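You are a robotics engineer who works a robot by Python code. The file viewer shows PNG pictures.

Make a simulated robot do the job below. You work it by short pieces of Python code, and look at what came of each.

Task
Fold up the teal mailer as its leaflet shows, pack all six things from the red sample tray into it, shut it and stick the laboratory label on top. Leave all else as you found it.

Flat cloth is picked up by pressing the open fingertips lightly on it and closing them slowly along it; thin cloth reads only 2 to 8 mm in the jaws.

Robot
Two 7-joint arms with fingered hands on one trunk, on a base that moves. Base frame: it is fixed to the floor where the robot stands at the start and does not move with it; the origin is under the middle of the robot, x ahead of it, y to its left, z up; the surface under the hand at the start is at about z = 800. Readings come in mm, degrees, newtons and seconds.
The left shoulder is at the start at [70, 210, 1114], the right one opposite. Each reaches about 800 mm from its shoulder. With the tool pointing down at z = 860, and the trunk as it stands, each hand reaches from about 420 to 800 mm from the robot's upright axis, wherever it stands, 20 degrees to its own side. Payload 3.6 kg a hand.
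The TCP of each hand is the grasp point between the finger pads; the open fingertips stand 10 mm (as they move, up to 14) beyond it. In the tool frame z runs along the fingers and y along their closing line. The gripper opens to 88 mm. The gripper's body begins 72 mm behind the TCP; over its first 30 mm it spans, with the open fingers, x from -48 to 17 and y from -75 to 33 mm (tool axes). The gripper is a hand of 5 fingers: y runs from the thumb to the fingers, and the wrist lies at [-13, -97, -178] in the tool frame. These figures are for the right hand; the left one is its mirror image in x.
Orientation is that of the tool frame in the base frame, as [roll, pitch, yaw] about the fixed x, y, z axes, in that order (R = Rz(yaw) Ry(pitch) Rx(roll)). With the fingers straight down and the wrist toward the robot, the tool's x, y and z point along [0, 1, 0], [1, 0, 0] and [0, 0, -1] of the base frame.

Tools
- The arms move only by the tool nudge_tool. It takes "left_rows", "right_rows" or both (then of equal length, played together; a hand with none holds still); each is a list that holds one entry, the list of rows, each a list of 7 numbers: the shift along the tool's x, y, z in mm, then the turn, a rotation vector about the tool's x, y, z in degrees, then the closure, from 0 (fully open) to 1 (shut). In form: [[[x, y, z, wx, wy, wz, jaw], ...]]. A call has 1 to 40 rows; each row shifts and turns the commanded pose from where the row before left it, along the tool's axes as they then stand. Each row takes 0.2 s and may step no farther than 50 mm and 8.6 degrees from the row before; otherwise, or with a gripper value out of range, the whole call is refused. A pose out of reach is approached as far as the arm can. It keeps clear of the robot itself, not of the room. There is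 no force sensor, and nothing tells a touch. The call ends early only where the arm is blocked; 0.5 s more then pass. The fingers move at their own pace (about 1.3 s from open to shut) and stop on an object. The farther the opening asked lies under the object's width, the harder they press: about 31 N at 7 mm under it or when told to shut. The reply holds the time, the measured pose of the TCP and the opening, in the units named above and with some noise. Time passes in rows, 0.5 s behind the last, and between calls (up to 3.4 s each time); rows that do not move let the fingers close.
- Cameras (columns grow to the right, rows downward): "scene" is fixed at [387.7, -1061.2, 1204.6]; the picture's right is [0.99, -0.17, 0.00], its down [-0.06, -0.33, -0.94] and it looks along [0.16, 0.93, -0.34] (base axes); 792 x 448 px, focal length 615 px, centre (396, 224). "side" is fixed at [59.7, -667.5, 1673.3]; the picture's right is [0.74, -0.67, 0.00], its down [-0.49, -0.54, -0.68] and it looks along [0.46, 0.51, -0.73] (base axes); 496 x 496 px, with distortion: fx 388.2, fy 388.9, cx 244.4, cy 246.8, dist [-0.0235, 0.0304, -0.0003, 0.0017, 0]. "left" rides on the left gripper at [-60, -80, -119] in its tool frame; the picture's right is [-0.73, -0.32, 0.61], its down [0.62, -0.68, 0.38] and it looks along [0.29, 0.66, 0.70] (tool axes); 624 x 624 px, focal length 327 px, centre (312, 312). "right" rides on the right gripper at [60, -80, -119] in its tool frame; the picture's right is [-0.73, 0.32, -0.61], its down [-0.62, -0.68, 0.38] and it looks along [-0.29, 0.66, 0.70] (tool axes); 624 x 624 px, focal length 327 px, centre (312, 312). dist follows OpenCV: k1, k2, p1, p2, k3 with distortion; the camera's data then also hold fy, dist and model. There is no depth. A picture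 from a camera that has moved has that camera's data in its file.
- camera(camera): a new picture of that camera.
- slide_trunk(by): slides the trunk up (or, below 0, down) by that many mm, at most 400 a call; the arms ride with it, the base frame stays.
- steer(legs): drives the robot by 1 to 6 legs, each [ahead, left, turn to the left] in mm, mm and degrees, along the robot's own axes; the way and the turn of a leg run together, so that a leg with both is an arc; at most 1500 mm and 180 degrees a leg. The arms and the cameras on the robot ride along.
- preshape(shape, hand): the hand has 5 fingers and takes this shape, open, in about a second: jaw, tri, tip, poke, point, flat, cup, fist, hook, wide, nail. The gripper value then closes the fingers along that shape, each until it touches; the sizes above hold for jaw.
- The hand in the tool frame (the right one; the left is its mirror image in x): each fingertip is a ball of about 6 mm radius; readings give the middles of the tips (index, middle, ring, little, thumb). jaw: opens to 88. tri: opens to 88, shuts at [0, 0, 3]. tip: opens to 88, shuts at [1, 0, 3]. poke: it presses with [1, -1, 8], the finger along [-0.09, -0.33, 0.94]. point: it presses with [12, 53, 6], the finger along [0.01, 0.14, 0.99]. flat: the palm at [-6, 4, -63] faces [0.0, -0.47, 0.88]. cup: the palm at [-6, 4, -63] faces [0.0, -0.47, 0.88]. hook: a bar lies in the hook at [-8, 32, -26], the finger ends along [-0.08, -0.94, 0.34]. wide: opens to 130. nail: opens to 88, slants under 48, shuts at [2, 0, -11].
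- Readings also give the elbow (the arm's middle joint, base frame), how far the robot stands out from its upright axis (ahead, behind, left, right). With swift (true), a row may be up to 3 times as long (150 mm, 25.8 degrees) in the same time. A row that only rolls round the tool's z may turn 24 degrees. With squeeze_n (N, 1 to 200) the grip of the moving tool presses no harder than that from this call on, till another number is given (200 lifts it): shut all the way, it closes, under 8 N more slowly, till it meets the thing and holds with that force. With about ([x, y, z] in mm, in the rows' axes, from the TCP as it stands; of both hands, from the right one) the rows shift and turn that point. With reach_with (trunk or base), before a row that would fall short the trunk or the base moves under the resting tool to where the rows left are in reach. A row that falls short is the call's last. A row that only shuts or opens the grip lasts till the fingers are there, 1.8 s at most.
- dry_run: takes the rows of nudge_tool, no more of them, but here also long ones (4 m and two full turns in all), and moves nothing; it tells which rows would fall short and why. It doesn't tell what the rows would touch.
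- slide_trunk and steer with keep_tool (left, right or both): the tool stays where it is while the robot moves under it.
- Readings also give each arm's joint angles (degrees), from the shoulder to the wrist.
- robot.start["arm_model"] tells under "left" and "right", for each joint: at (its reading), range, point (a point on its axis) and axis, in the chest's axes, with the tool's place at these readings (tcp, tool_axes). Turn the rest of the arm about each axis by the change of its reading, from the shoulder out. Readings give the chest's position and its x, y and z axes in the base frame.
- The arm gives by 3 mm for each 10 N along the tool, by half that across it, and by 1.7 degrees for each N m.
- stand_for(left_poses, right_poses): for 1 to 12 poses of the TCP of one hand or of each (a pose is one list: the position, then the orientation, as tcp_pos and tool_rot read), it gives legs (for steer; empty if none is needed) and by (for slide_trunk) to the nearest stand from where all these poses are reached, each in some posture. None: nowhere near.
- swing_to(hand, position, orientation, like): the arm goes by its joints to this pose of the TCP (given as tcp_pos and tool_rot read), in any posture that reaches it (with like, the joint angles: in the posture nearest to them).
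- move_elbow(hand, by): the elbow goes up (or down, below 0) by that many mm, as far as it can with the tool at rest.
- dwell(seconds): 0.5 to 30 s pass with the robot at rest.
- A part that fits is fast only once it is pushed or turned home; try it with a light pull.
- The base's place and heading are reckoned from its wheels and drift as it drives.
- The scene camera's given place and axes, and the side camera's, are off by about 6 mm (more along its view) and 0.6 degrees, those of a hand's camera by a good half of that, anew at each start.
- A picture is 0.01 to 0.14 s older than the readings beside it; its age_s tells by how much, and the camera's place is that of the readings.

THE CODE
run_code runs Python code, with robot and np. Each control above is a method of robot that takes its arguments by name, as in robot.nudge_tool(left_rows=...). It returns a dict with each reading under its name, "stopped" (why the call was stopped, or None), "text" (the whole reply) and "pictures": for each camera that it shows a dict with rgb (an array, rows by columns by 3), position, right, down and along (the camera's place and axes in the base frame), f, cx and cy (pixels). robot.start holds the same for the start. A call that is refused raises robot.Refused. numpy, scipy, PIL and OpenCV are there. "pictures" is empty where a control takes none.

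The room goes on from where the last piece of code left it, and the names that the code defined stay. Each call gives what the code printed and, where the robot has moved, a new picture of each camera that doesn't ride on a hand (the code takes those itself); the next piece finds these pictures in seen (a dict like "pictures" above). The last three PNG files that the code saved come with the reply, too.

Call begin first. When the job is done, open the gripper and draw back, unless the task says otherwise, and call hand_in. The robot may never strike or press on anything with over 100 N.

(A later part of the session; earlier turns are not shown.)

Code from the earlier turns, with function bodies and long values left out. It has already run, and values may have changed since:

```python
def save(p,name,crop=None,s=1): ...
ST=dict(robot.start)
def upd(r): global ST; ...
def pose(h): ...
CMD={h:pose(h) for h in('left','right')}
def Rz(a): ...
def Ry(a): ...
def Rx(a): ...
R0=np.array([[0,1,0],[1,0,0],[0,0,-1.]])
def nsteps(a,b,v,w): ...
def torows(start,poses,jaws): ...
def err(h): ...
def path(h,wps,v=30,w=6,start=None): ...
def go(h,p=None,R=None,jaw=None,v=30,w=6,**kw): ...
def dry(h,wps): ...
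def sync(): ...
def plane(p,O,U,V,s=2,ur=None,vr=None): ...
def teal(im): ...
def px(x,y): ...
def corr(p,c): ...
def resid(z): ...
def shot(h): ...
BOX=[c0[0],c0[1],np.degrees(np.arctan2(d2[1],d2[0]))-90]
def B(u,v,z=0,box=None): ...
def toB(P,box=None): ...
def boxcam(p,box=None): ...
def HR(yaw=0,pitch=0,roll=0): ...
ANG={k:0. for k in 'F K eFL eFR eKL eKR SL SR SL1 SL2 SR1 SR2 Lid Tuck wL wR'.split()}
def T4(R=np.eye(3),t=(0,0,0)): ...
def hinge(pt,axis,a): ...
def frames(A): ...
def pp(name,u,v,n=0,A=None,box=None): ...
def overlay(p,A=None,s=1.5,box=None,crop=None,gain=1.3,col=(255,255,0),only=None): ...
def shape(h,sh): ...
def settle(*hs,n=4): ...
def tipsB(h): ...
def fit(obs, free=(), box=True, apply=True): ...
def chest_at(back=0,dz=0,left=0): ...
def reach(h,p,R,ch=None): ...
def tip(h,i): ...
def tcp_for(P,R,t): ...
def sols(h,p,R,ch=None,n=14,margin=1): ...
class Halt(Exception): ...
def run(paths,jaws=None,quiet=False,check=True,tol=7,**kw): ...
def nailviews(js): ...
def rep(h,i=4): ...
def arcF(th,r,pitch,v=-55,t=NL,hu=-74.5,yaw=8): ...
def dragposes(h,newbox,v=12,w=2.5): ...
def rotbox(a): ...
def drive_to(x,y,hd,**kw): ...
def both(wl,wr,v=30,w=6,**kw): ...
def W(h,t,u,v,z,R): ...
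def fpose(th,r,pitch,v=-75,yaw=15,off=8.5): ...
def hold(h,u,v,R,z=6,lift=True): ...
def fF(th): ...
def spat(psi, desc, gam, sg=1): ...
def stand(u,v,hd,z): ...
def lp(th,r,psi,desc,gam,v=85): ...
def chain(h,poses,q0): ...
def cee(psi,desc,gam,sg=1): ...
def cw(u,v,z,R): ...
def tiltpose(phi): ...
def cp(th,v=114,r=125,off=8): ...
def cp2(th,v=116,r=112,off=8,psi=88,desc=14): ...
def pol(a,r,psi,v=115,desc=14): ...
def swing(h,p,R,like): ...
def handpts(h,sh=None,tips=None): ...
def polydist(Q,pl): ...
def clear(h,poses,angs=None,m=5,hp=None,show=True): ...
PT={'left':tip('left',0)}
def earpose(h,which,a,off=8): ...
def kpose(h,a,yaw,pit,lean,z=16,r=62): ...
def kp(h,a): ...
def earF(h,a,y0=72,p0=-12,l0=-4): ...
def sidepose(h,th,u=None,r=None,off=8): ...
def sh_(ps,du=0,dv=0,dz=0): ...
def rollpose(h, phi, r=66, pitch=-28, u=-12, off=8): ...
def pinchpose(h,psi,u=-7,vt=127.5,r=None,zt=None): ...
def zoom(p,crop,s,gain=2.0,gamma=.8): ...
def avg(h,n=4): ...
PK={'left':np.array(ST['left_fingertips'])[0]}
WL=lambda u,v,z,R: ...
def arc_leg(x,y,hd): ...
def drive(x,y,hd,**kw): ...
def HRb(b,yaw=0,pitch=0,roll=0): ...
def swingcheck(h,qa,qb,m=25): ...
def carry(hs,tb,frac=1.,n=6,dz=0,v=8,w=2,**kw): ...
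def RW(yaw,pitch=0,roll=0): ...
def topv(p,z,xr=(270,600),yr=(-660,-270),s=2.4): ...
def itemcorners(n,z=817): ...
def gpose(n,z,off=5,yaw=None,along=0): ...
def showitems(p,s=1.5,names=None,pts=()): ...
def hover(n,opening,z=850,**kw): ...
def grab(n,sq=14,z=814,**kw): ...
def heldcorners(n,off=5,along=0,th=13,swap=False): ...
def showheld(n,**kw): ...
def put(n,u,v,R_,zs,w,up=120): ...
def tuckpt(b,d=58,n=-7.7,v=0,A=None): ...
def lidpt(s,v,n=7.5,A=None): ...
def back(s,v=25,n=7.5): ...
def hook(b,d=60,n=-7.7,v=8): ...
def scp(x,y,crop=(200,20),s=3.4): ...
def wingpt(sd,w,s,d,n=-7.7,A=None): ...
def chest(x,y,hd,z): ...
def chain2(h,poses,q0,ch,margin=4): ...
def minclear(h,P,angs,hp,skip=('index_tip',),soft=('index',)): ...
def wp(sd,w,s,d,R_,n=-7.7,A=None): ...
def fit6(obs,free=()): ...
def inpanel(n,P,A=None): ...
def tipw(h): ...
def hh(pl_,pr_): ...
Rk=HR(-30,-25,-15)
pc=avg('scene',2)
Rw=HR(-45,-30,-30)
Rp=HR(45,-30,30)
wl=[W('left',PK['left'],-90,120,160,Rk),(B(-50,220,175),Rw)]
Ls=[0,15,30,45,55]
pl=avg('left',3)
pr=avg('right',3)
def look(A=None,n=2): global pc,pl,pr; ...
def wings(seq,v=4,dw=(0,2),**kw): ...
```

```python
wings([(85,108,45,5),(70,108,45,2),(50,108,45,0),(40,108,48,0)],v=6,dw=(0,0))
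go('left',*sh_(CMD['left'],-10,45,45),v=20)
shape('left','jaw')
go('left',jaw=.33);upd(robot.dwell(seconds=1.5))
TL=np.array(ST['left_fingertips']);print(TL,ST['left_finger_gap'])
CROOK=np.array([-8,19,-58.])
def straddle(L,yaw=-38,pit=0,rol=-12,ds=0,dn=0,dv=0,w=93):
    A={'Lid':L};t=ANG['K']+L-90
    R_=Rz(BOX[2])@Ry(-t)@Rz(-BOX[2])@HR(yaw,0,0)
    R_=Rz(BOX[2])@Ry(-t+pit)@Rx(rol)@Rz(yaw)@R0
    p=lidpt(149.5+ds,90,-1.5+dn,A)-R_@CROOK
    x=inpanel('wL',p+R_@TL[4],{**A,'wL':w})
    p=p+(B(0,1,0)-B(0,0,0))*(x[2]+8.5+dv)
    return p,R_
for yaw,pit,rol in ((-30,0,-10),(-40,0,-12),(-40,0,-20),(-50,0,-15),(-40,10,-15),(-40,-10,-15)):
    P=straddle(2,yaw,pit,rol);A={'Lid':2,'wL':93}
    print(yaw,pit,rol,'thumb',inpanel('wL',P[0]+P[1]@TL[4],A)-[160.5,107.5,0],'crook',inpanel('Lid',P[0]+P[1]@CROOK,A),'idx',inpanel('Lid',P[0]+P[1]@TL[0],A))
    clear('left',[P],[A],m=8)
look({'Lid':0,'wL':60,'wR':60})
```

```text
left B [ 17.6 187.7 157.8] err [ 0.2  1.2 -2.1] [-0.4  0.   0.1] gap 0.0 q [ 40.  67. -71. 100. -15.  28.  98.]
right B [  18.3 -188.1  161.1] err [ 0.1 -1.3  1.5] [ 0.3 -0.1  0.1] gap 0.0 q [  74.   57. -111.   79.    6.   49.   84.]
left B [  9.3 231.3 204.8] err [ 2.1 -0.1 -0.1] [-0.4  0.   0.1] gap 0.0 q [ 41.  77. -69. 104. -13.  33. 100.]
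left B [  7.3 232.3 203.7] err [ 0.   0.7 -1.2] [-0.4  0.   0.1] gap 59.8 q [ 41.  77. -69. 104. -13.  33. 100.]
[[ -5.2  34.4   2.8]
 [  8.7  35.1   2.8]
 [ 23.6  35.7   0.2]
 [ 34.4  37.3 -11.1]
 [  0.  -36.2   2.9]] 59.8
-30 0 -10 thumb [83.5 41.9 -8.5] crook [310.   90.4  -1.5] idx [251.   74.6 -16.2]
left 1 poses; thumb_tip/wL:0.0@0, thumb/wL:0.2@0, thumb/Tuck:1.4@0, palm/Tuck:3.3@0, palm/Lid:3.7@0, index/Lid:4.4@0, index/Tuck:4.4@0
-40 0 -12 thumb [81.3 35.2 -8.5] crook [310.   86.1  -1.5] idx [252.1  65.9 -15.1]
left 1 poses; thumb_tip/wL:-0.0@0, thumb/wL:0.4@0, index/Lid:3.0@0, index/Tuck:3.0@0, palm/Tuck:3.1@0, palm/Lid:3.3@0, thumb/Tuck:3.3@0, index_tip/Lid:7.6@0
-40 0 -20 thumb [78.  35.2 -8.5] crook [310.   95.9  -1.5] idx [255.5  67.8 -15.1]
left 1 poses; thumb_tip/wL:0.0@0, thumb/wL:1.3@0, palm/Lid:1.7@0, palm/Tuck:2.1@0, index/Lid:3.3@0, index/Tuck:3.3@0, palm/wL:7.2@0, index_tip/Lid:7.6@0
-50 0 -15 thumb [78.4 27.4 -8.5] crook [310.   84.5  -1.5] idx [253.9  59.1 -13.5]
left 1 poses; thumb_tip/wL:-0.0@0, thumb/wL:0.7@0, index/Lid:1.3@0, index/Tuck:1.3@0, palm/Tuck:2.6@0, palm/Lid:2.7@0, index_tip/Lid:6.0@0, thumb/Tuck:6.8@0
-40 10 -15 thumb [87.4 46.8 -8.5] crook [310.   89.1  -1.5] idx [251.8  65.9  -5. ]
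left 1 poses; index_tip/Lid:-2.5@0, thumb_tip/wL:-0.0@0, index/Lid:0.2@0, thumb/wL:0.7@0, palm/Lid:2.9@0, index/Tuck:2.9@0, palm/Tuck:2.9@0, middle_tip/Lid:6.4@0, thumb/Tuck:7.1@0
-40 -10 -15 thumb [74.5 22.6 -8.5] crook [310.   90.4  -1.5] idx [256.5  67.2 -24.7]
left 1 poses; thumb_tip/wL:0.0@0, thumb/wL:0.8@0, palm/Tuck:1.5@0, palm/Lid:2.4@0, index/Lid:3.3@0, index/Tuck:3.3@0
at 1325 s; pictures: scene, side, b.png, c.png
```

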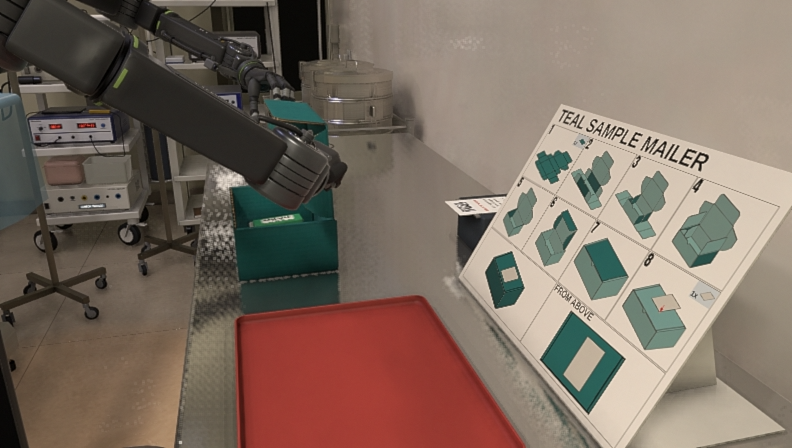

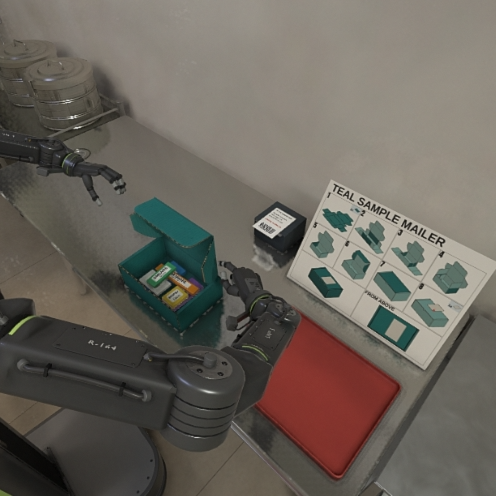

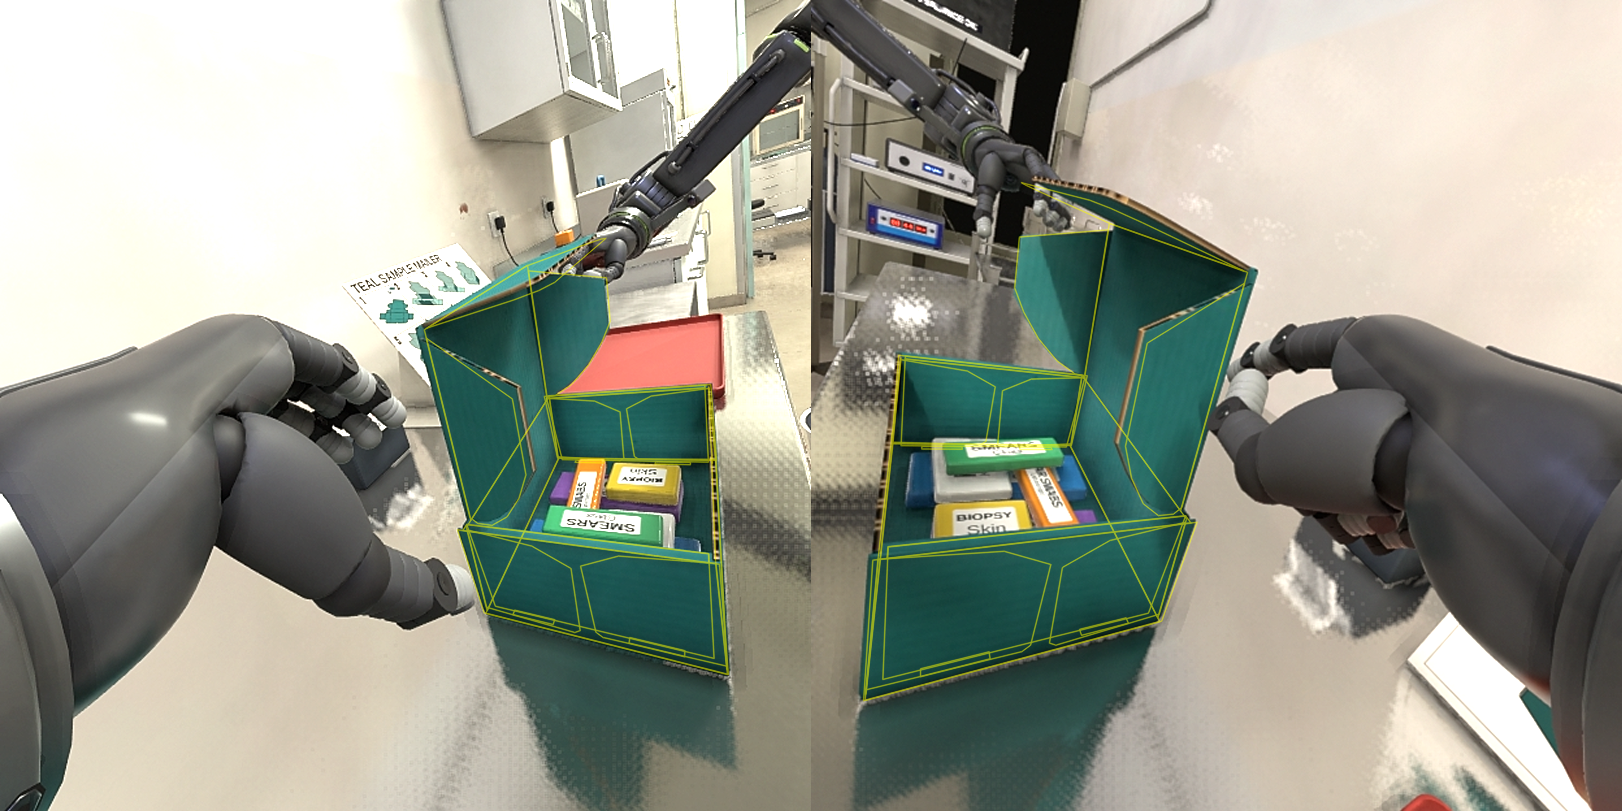

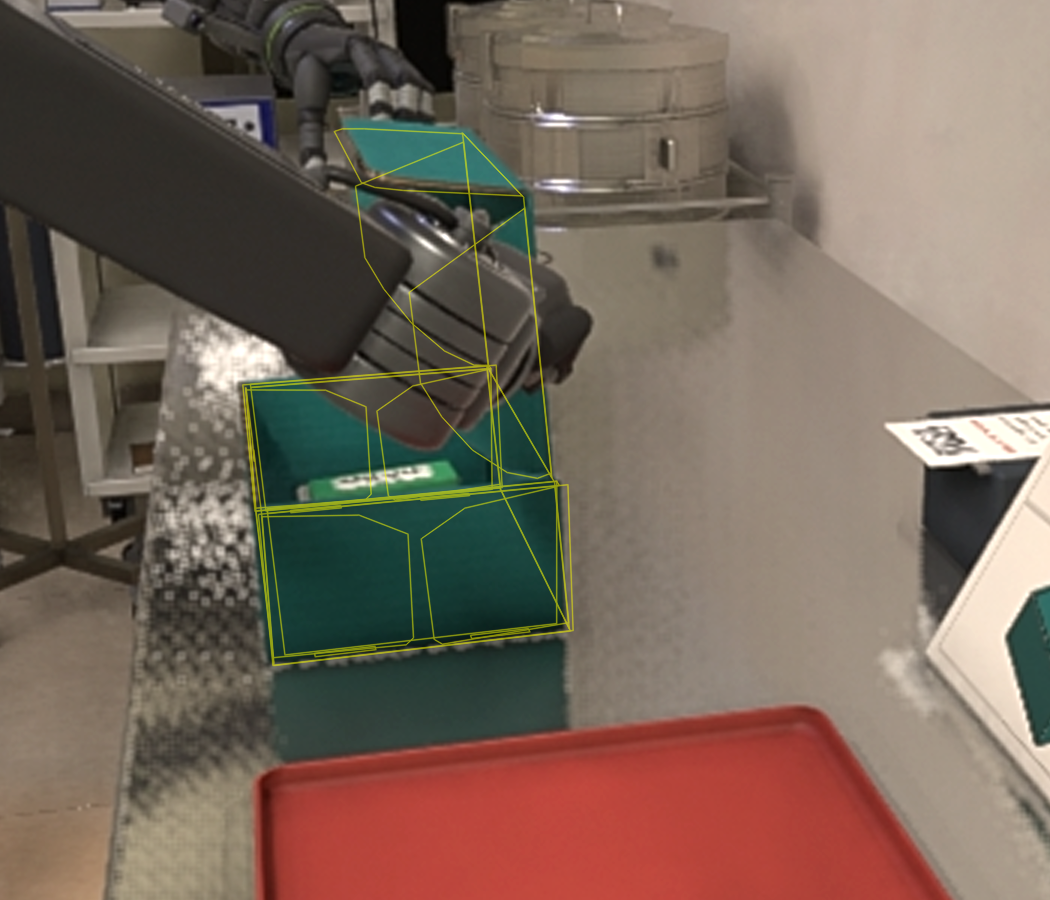

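```python
ANG.update(Lid=-1.5,wL=66,wR=66)
SP=dict(yaw=-35,pit=3,rol=-15)
a=straddle(-1.5,ds=30,dn=-4,dv=80,**SP);b=straddle(-1.5,ds=14,dn=-4,dv=24,**SP)
print(chain('left',[a,b]+[straddle(L,**SP) for L in (0,20,40,55)],ST['left_joint angles']))
clear('left',path('left',[a,b],10,4),m=8)
print(dry('left',[a,b,straddle(0,**SP),straddle(25,**SP),straddle(55,**SP)])['text'][:100])
```

```text
[(array([ 112.,   53., -143.,  107.,  -53.,    5.,  168.]), np.float64(23.7), array([-153.,  472.,  525.]), array([ 11., 305., 351.])), (array([ 111.,   41., -143.,  112.,   17.,  -15.,  107.]), np.float64(0.0), array([-116.,  421.,  537.]), array([ -9., 228., 344.])), (array([ 105.,   39., -138.,  112.,   14.,  -21.,  108.]), np.float64(0.0), array([-105.,  411.,  516.]), array([-19., 204., 328.])), (array([  91.,   45., -132.,  123.,  -18.,  -45.,  112.]), np.float64(0.0), array([-119.,  438.,  456.]), array([-96., 204., 282.])), (array([  77.,   43., -134.,  122.,  -45.,  -67.,  112.]), np.float64(0.0), array([-123.,  428.,  398.]), array([-154.,  204.,  213.])), (array([  64.,   40., -131.,  113.,  -63.,  -77.,  108.]), np.float64(0.0), array([-139.,  418.,  345.]), array([-179.,  204.,  150.]))]
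left 15 poses; thumb_tip/wL:3.6@14, thumb/wL:4.4@14
every row is in reach
left fingertips at the last pose, as now bent (base frame): [[351.0, 24.0, 945.0], [357.0, 36.0, 949.0], [361.0, 47.0, 957.0], [357.0, 59.0, 968.0], [325.0, 64.0, 892.0]]
every row is in reach
left fingertips at the last pose, as now bent (base frame): [[351.0, 24.0, 945
at 1325 s; pictures: scene, side
```

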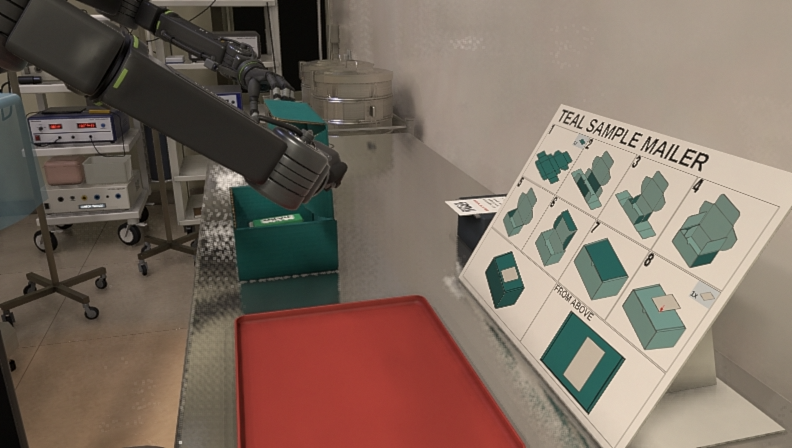

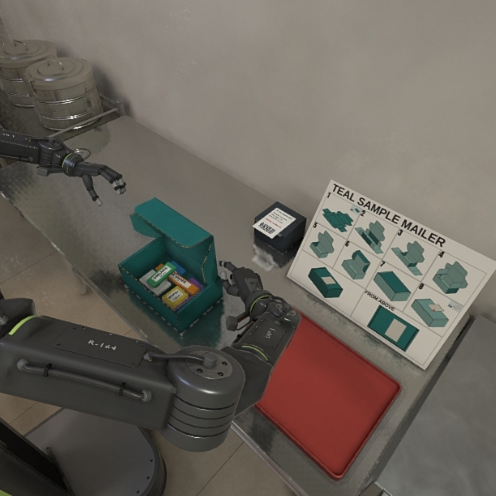

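```python
b=straddle(-1.5,ds=14,dn=-4,dv=28,**SP)
run({'left':path('left',[a,b],12,5)})
upd(robot.dwell(seconds=.5))
look()
```

```text
left B [ 59.4 123.5 188.7] err [-0.8  0.7  0.6] [-0.2 -0.   0. ] gap 59.8 q [ 101.   49. -130.  113.   37.  -20.   78.]
at 1330 s; pictures: scene, side, b.png, c.png
```

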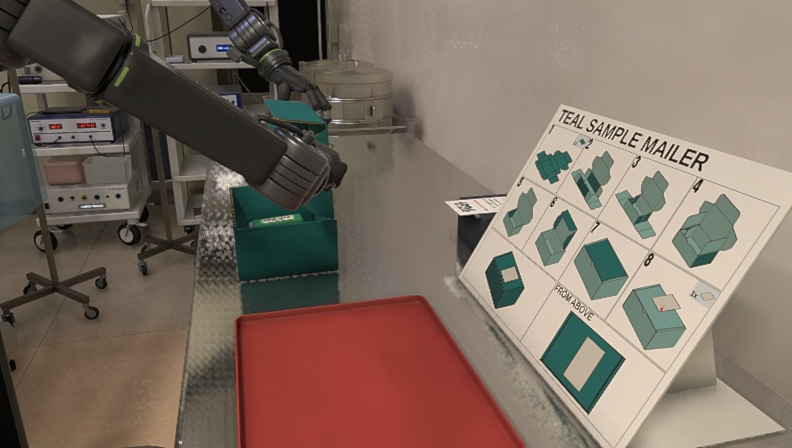

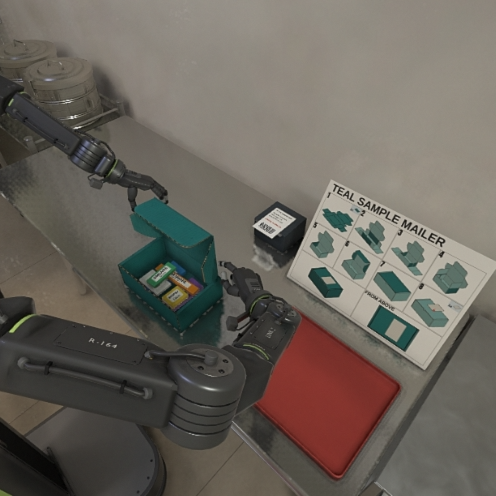

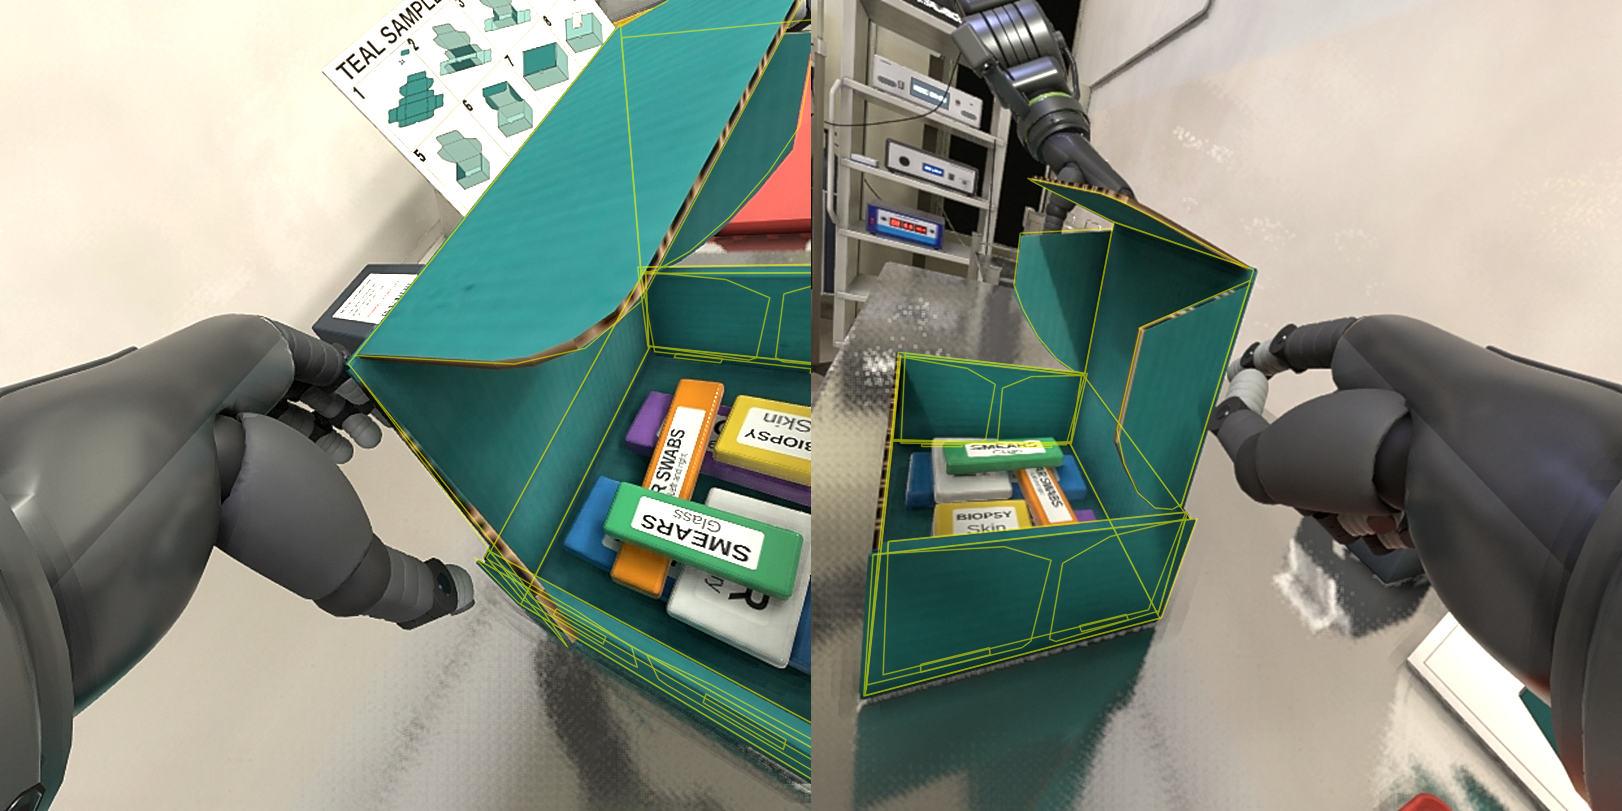

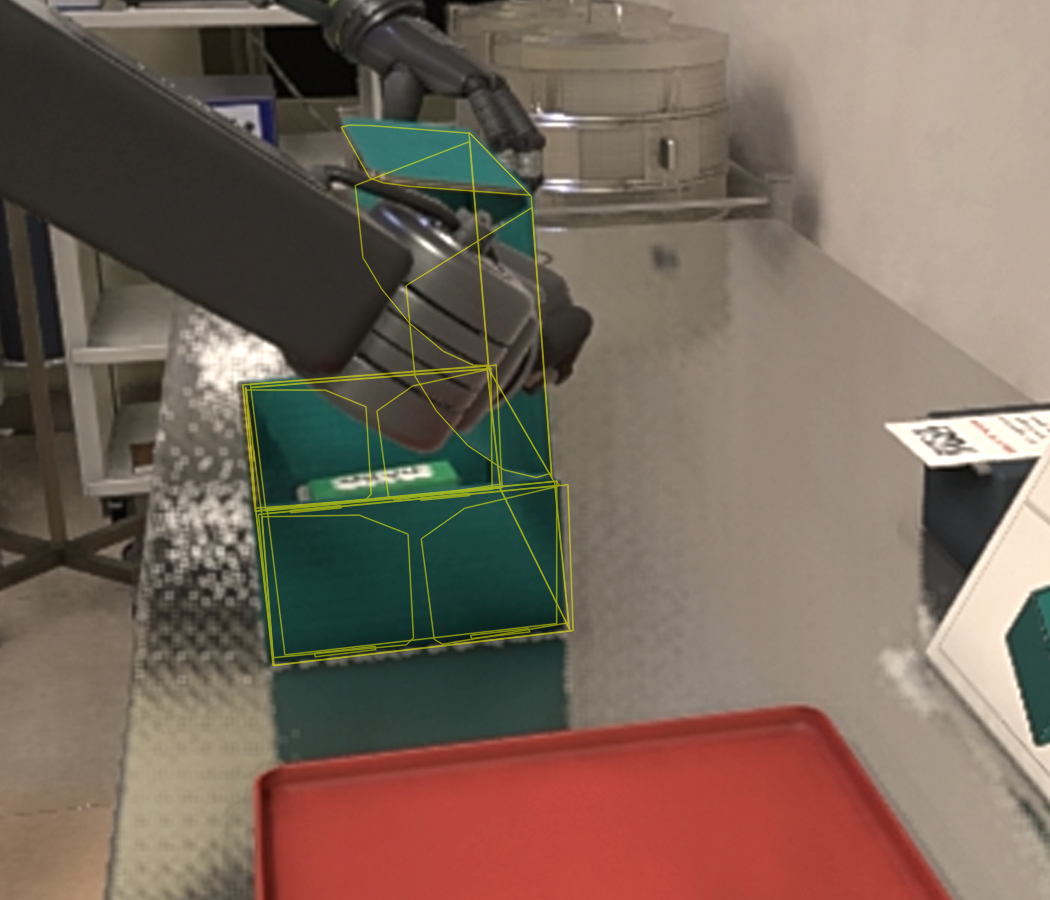

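```python
both([straddle(-1.5,ds=10,dn=-2,dv=15,**SP),straddle(-1.5,ds=8,dn=-1,dv=5,**SP)],[wp('R',66,100,50,Rp,A={'Lid':-1}),wp('R',84,100,50,Rp,A={'Lid':-1})],4,6)
def errB(h,n=3):
    E=[]
    for i in range(n):
        upd(robot.dwell(seconds=.5));E.append(toB(pose(h)[0])-toB(CMD[h][0]))
    return np.mean(E,0).round(1)
for ds in (5,2,-1,-4):
    go('left',*straddle(-1.5,ds=ds,dn=-1,dv=5,**SP),v=2,quiet=True,tol=10)
    e=errB('left');print(ds,e)
    if e[2]>2.5: break
look({'wL':85,'wR':84})
```

```text
left B [ 56.4 101.  182.8] err [-1.1  1.3  0.8] [-0.2  0.1 -0.1] gap 59.8 q [  98.   46. -126.  112.   35.  -23.   80.]
right B [  -1.8 -160.1  151.9] err [ 1.8 -2.   0.8] [ 0.2 -0.2 -0.1] gap 0.0 q [  72.   58. -111.   86.    7.   42.   80.]
5 [-0.9  0.6  1.6]
2 [-0.5  1.6  1.5]
-1 [0.1 1.4 0.5]
-4 [0.6 1.6 1.3]
at 1342 s; pictures: scene, side, b.png, c.png
```

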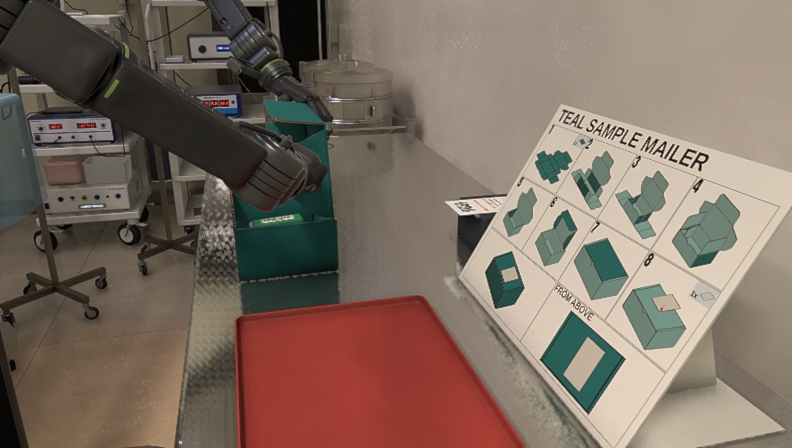

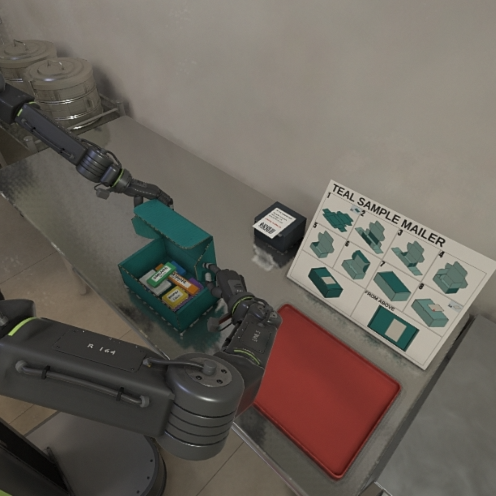

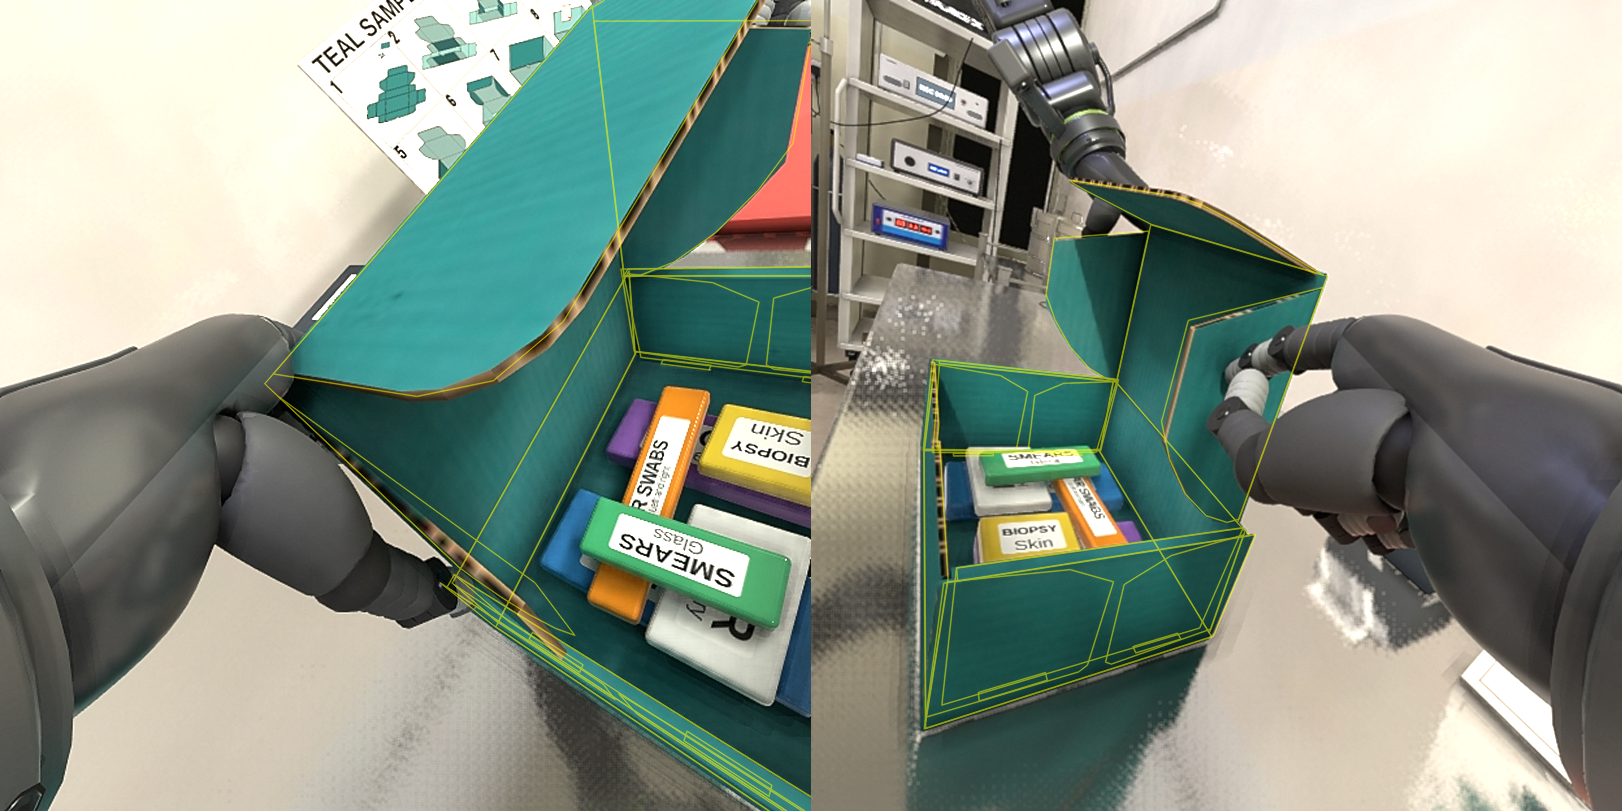

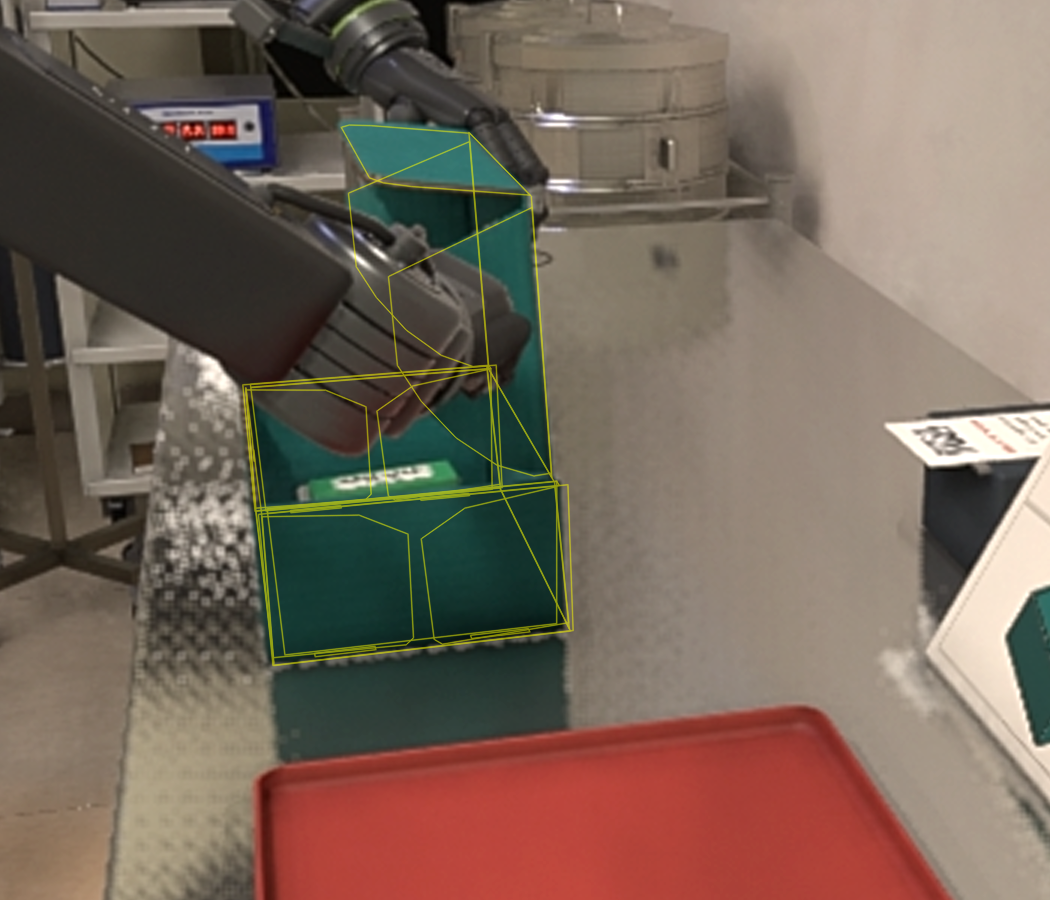

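```python
for ds in (-7,-10,-13,-16):
    go('left',*straddle(-1.5,ds=ds,dn=0,dv=3,**SP),v=2,quiet=True,tol=10)
    e=errB('left');print(ds,e,ST['left_fingertips'][0])
    if e[2]>3.2: break
look({'wL':87,'wR':84})
```

```text
-7 [0.9 3.1 3.2] [-5.2, 34.4, 2.8]
-10 [1.  3.4 6.6] [-5.2, 34.4, 2.8]
at 1347 s; pictures: scene, side, b.png, c.png
```

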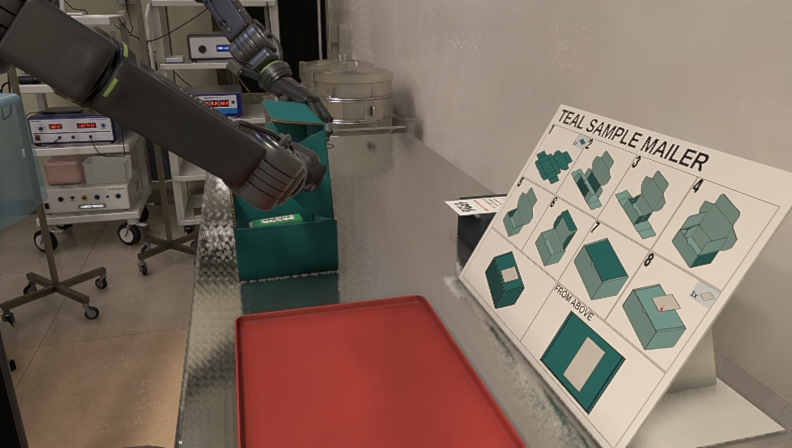

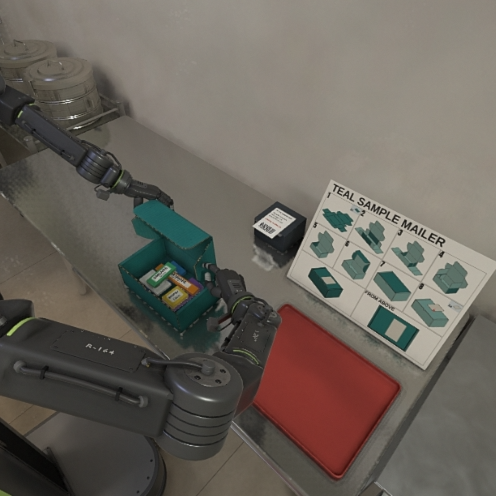

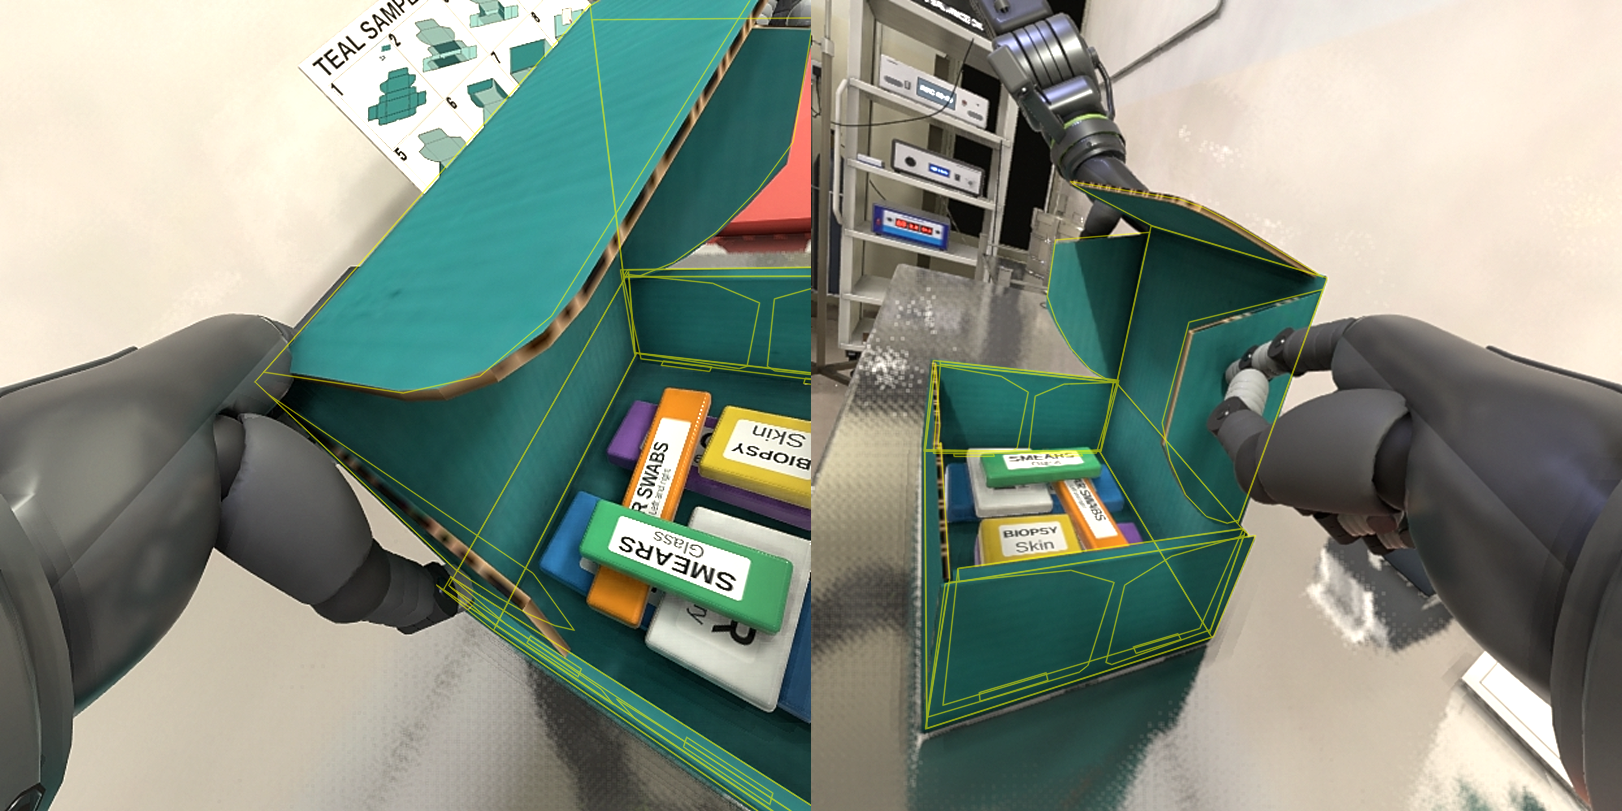

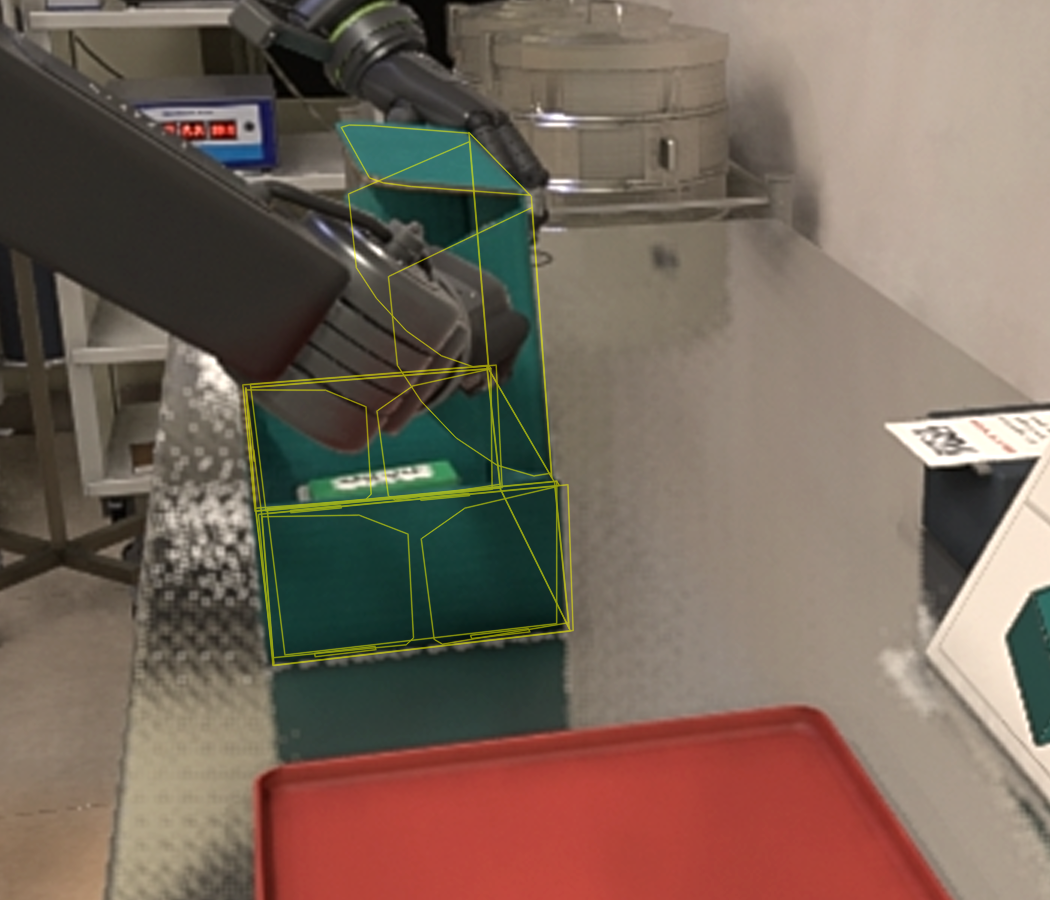

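```python
go('left',*straddle(-1.5,ds=-2,dn=0,dv=4,**SP),v=3,quiet=True,tol=10)
both([straddle(-1.5,ds=-2,dn=0,dv=-2,**SP)],[wp('R',92.5,100,50,Rp,A={'Lid':-1})],2,6)
for ds in (-5,-8,-11,-14):
    go('left',*straddle(-1.5,ds=ds,dn=0,dv=-2,**SP),v=2,quiet=True,tol=10)
    e=errB('left');print(ds,e,ST['left_fingertips'][0])
    if e[2]>4: break
look({'wL':91,'wR':91})
```

```text
left B [ 57.1  95.2 172.5] err [0.2 2.7 0.5] [-0.3 -0.1 -0.1] gap 59.1 q [  94.   46. -124.  111.   33.  -24.   81.]
right B [  -3.1 -152.   151.8] err [ 1.8 -1.2  0.7] [ 0.2 -0.2  0. ] gap 80.4 q [  72.   58. -111.   88.    7.   41.   80.]
-5 [-0.8  1.8  2.5] [-5.2, 34.4, 2.8]
-8 [-1.2  2.5  4.4] [-5.2, 34.4, 2.8]
at 1354 s; pictures: scene, side, b.png, c.png
```

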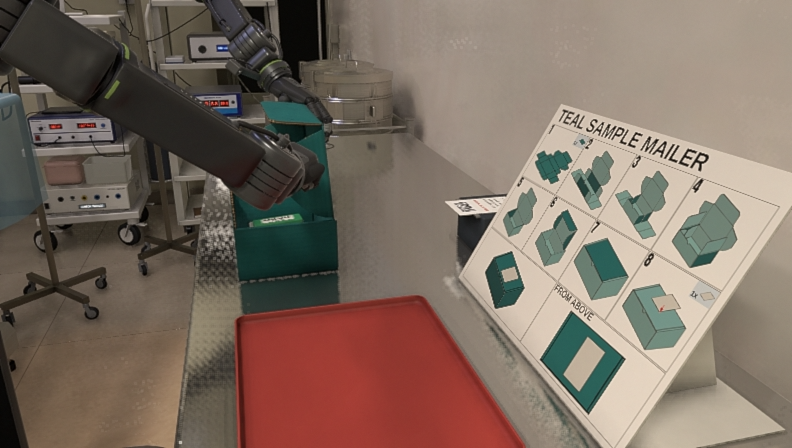

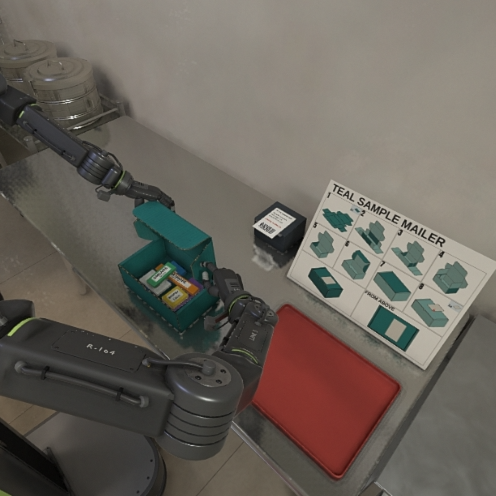

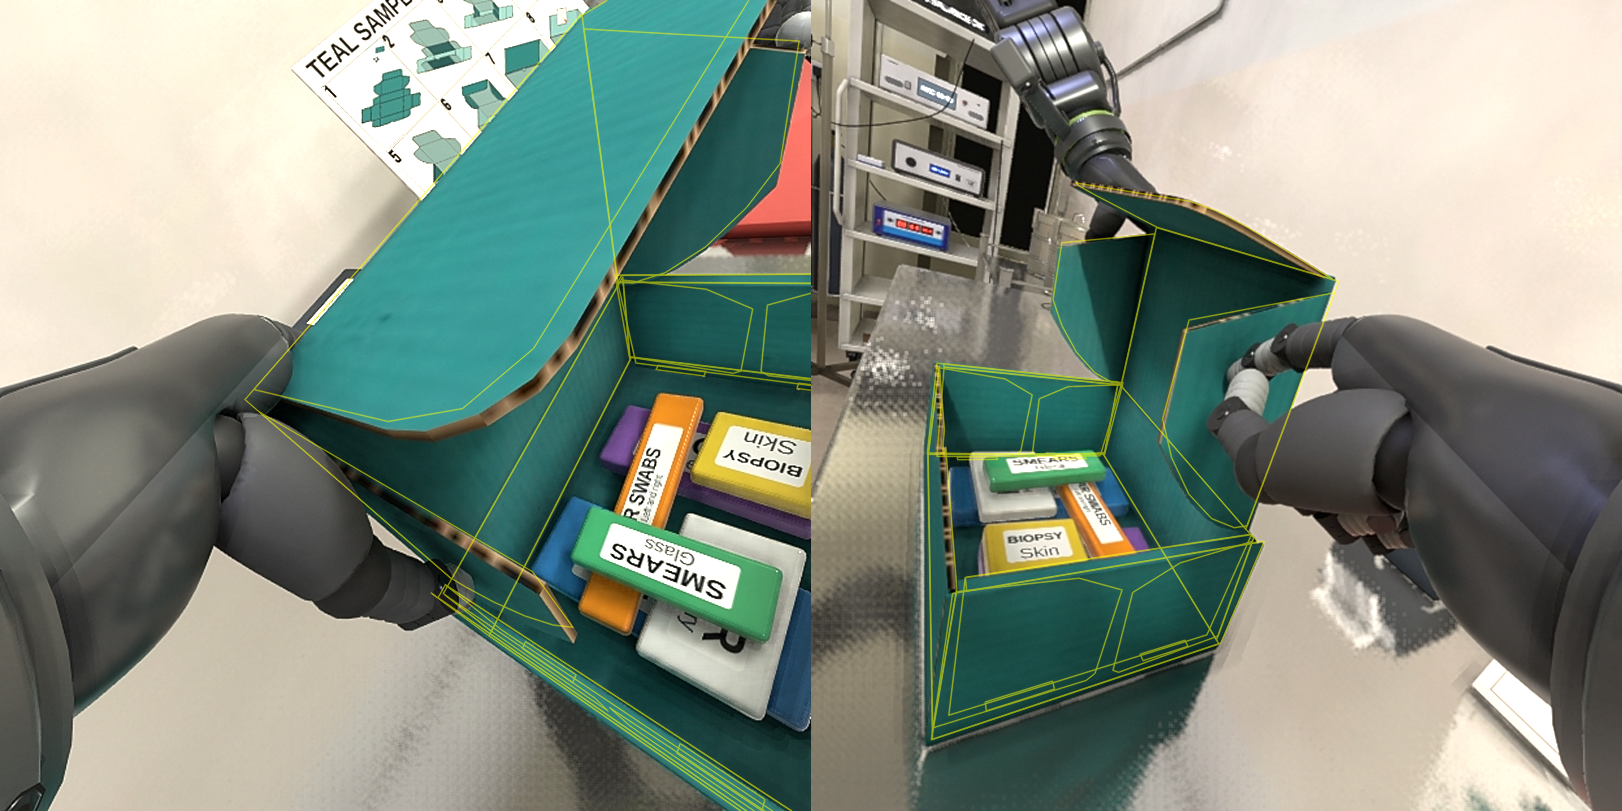

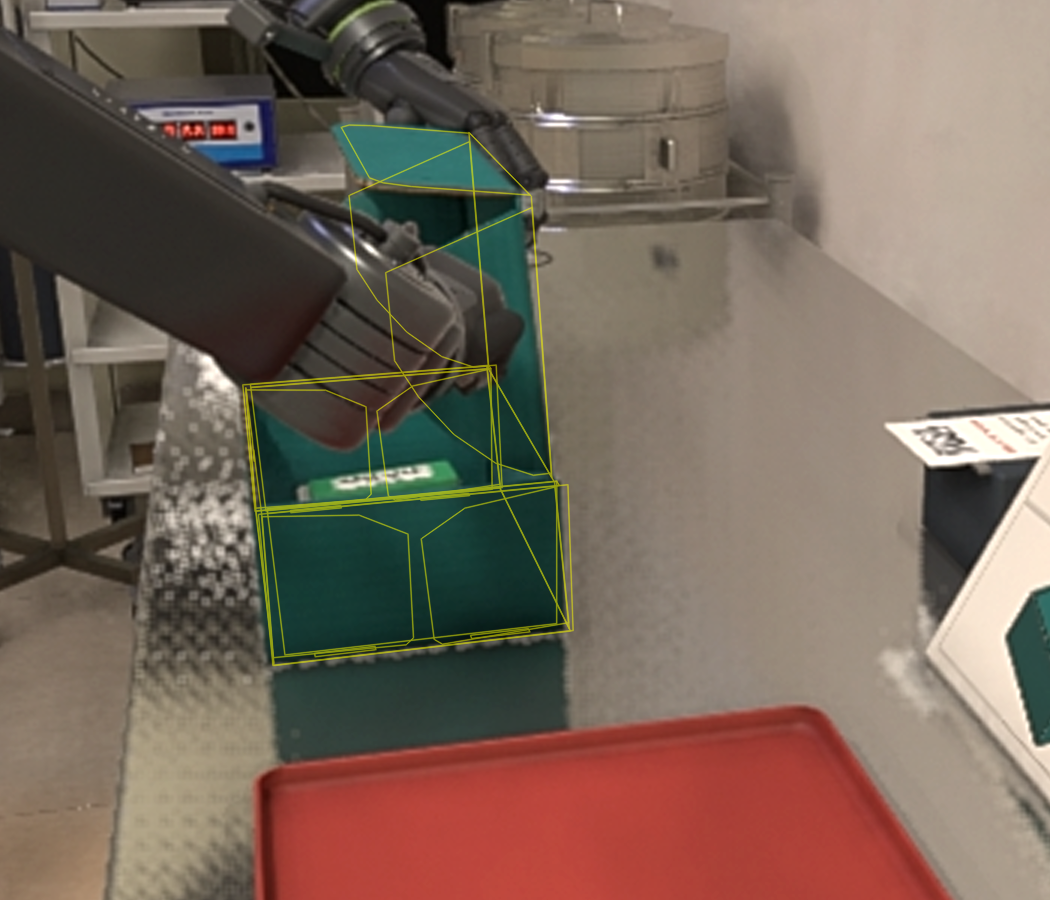

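```python
def lidgo(Ls,ds=-9,dv=-2.7,wr=93.5,s=100,d=50,off=2,**kw):
    return both([straddle(L,ds=ds,dn=0,dv=dv,**SP) for L in Ls],[wp('R',wr,s,d,Rp,A={'Lid':L+off}) for L in Ls],3,2,tol=11,**kw)
lidgo([-1,2,6,10])
print(errB('left'))
look({'wL':91,'wR':91,'Lid':12})
```

```text
left B [ 39.   94.4 161.2] err [-2.4  2.4  0.8] [ 0.   0.3 -0.2] gap 60.3 q [  80.   51. -112.  118.    8.  -34.   86.]
right B [ -24.1 -152.2  137.8] err [ 1.6 -2.3  1.5] [ 0.2 -0.2  0. ] gap 0.0 q [  69.   60. -110.   90.    8.   40.   77.]
[-2.1  2.6  0.7]
at 1359 s; pictures: scene, side, b.png, c.png
```

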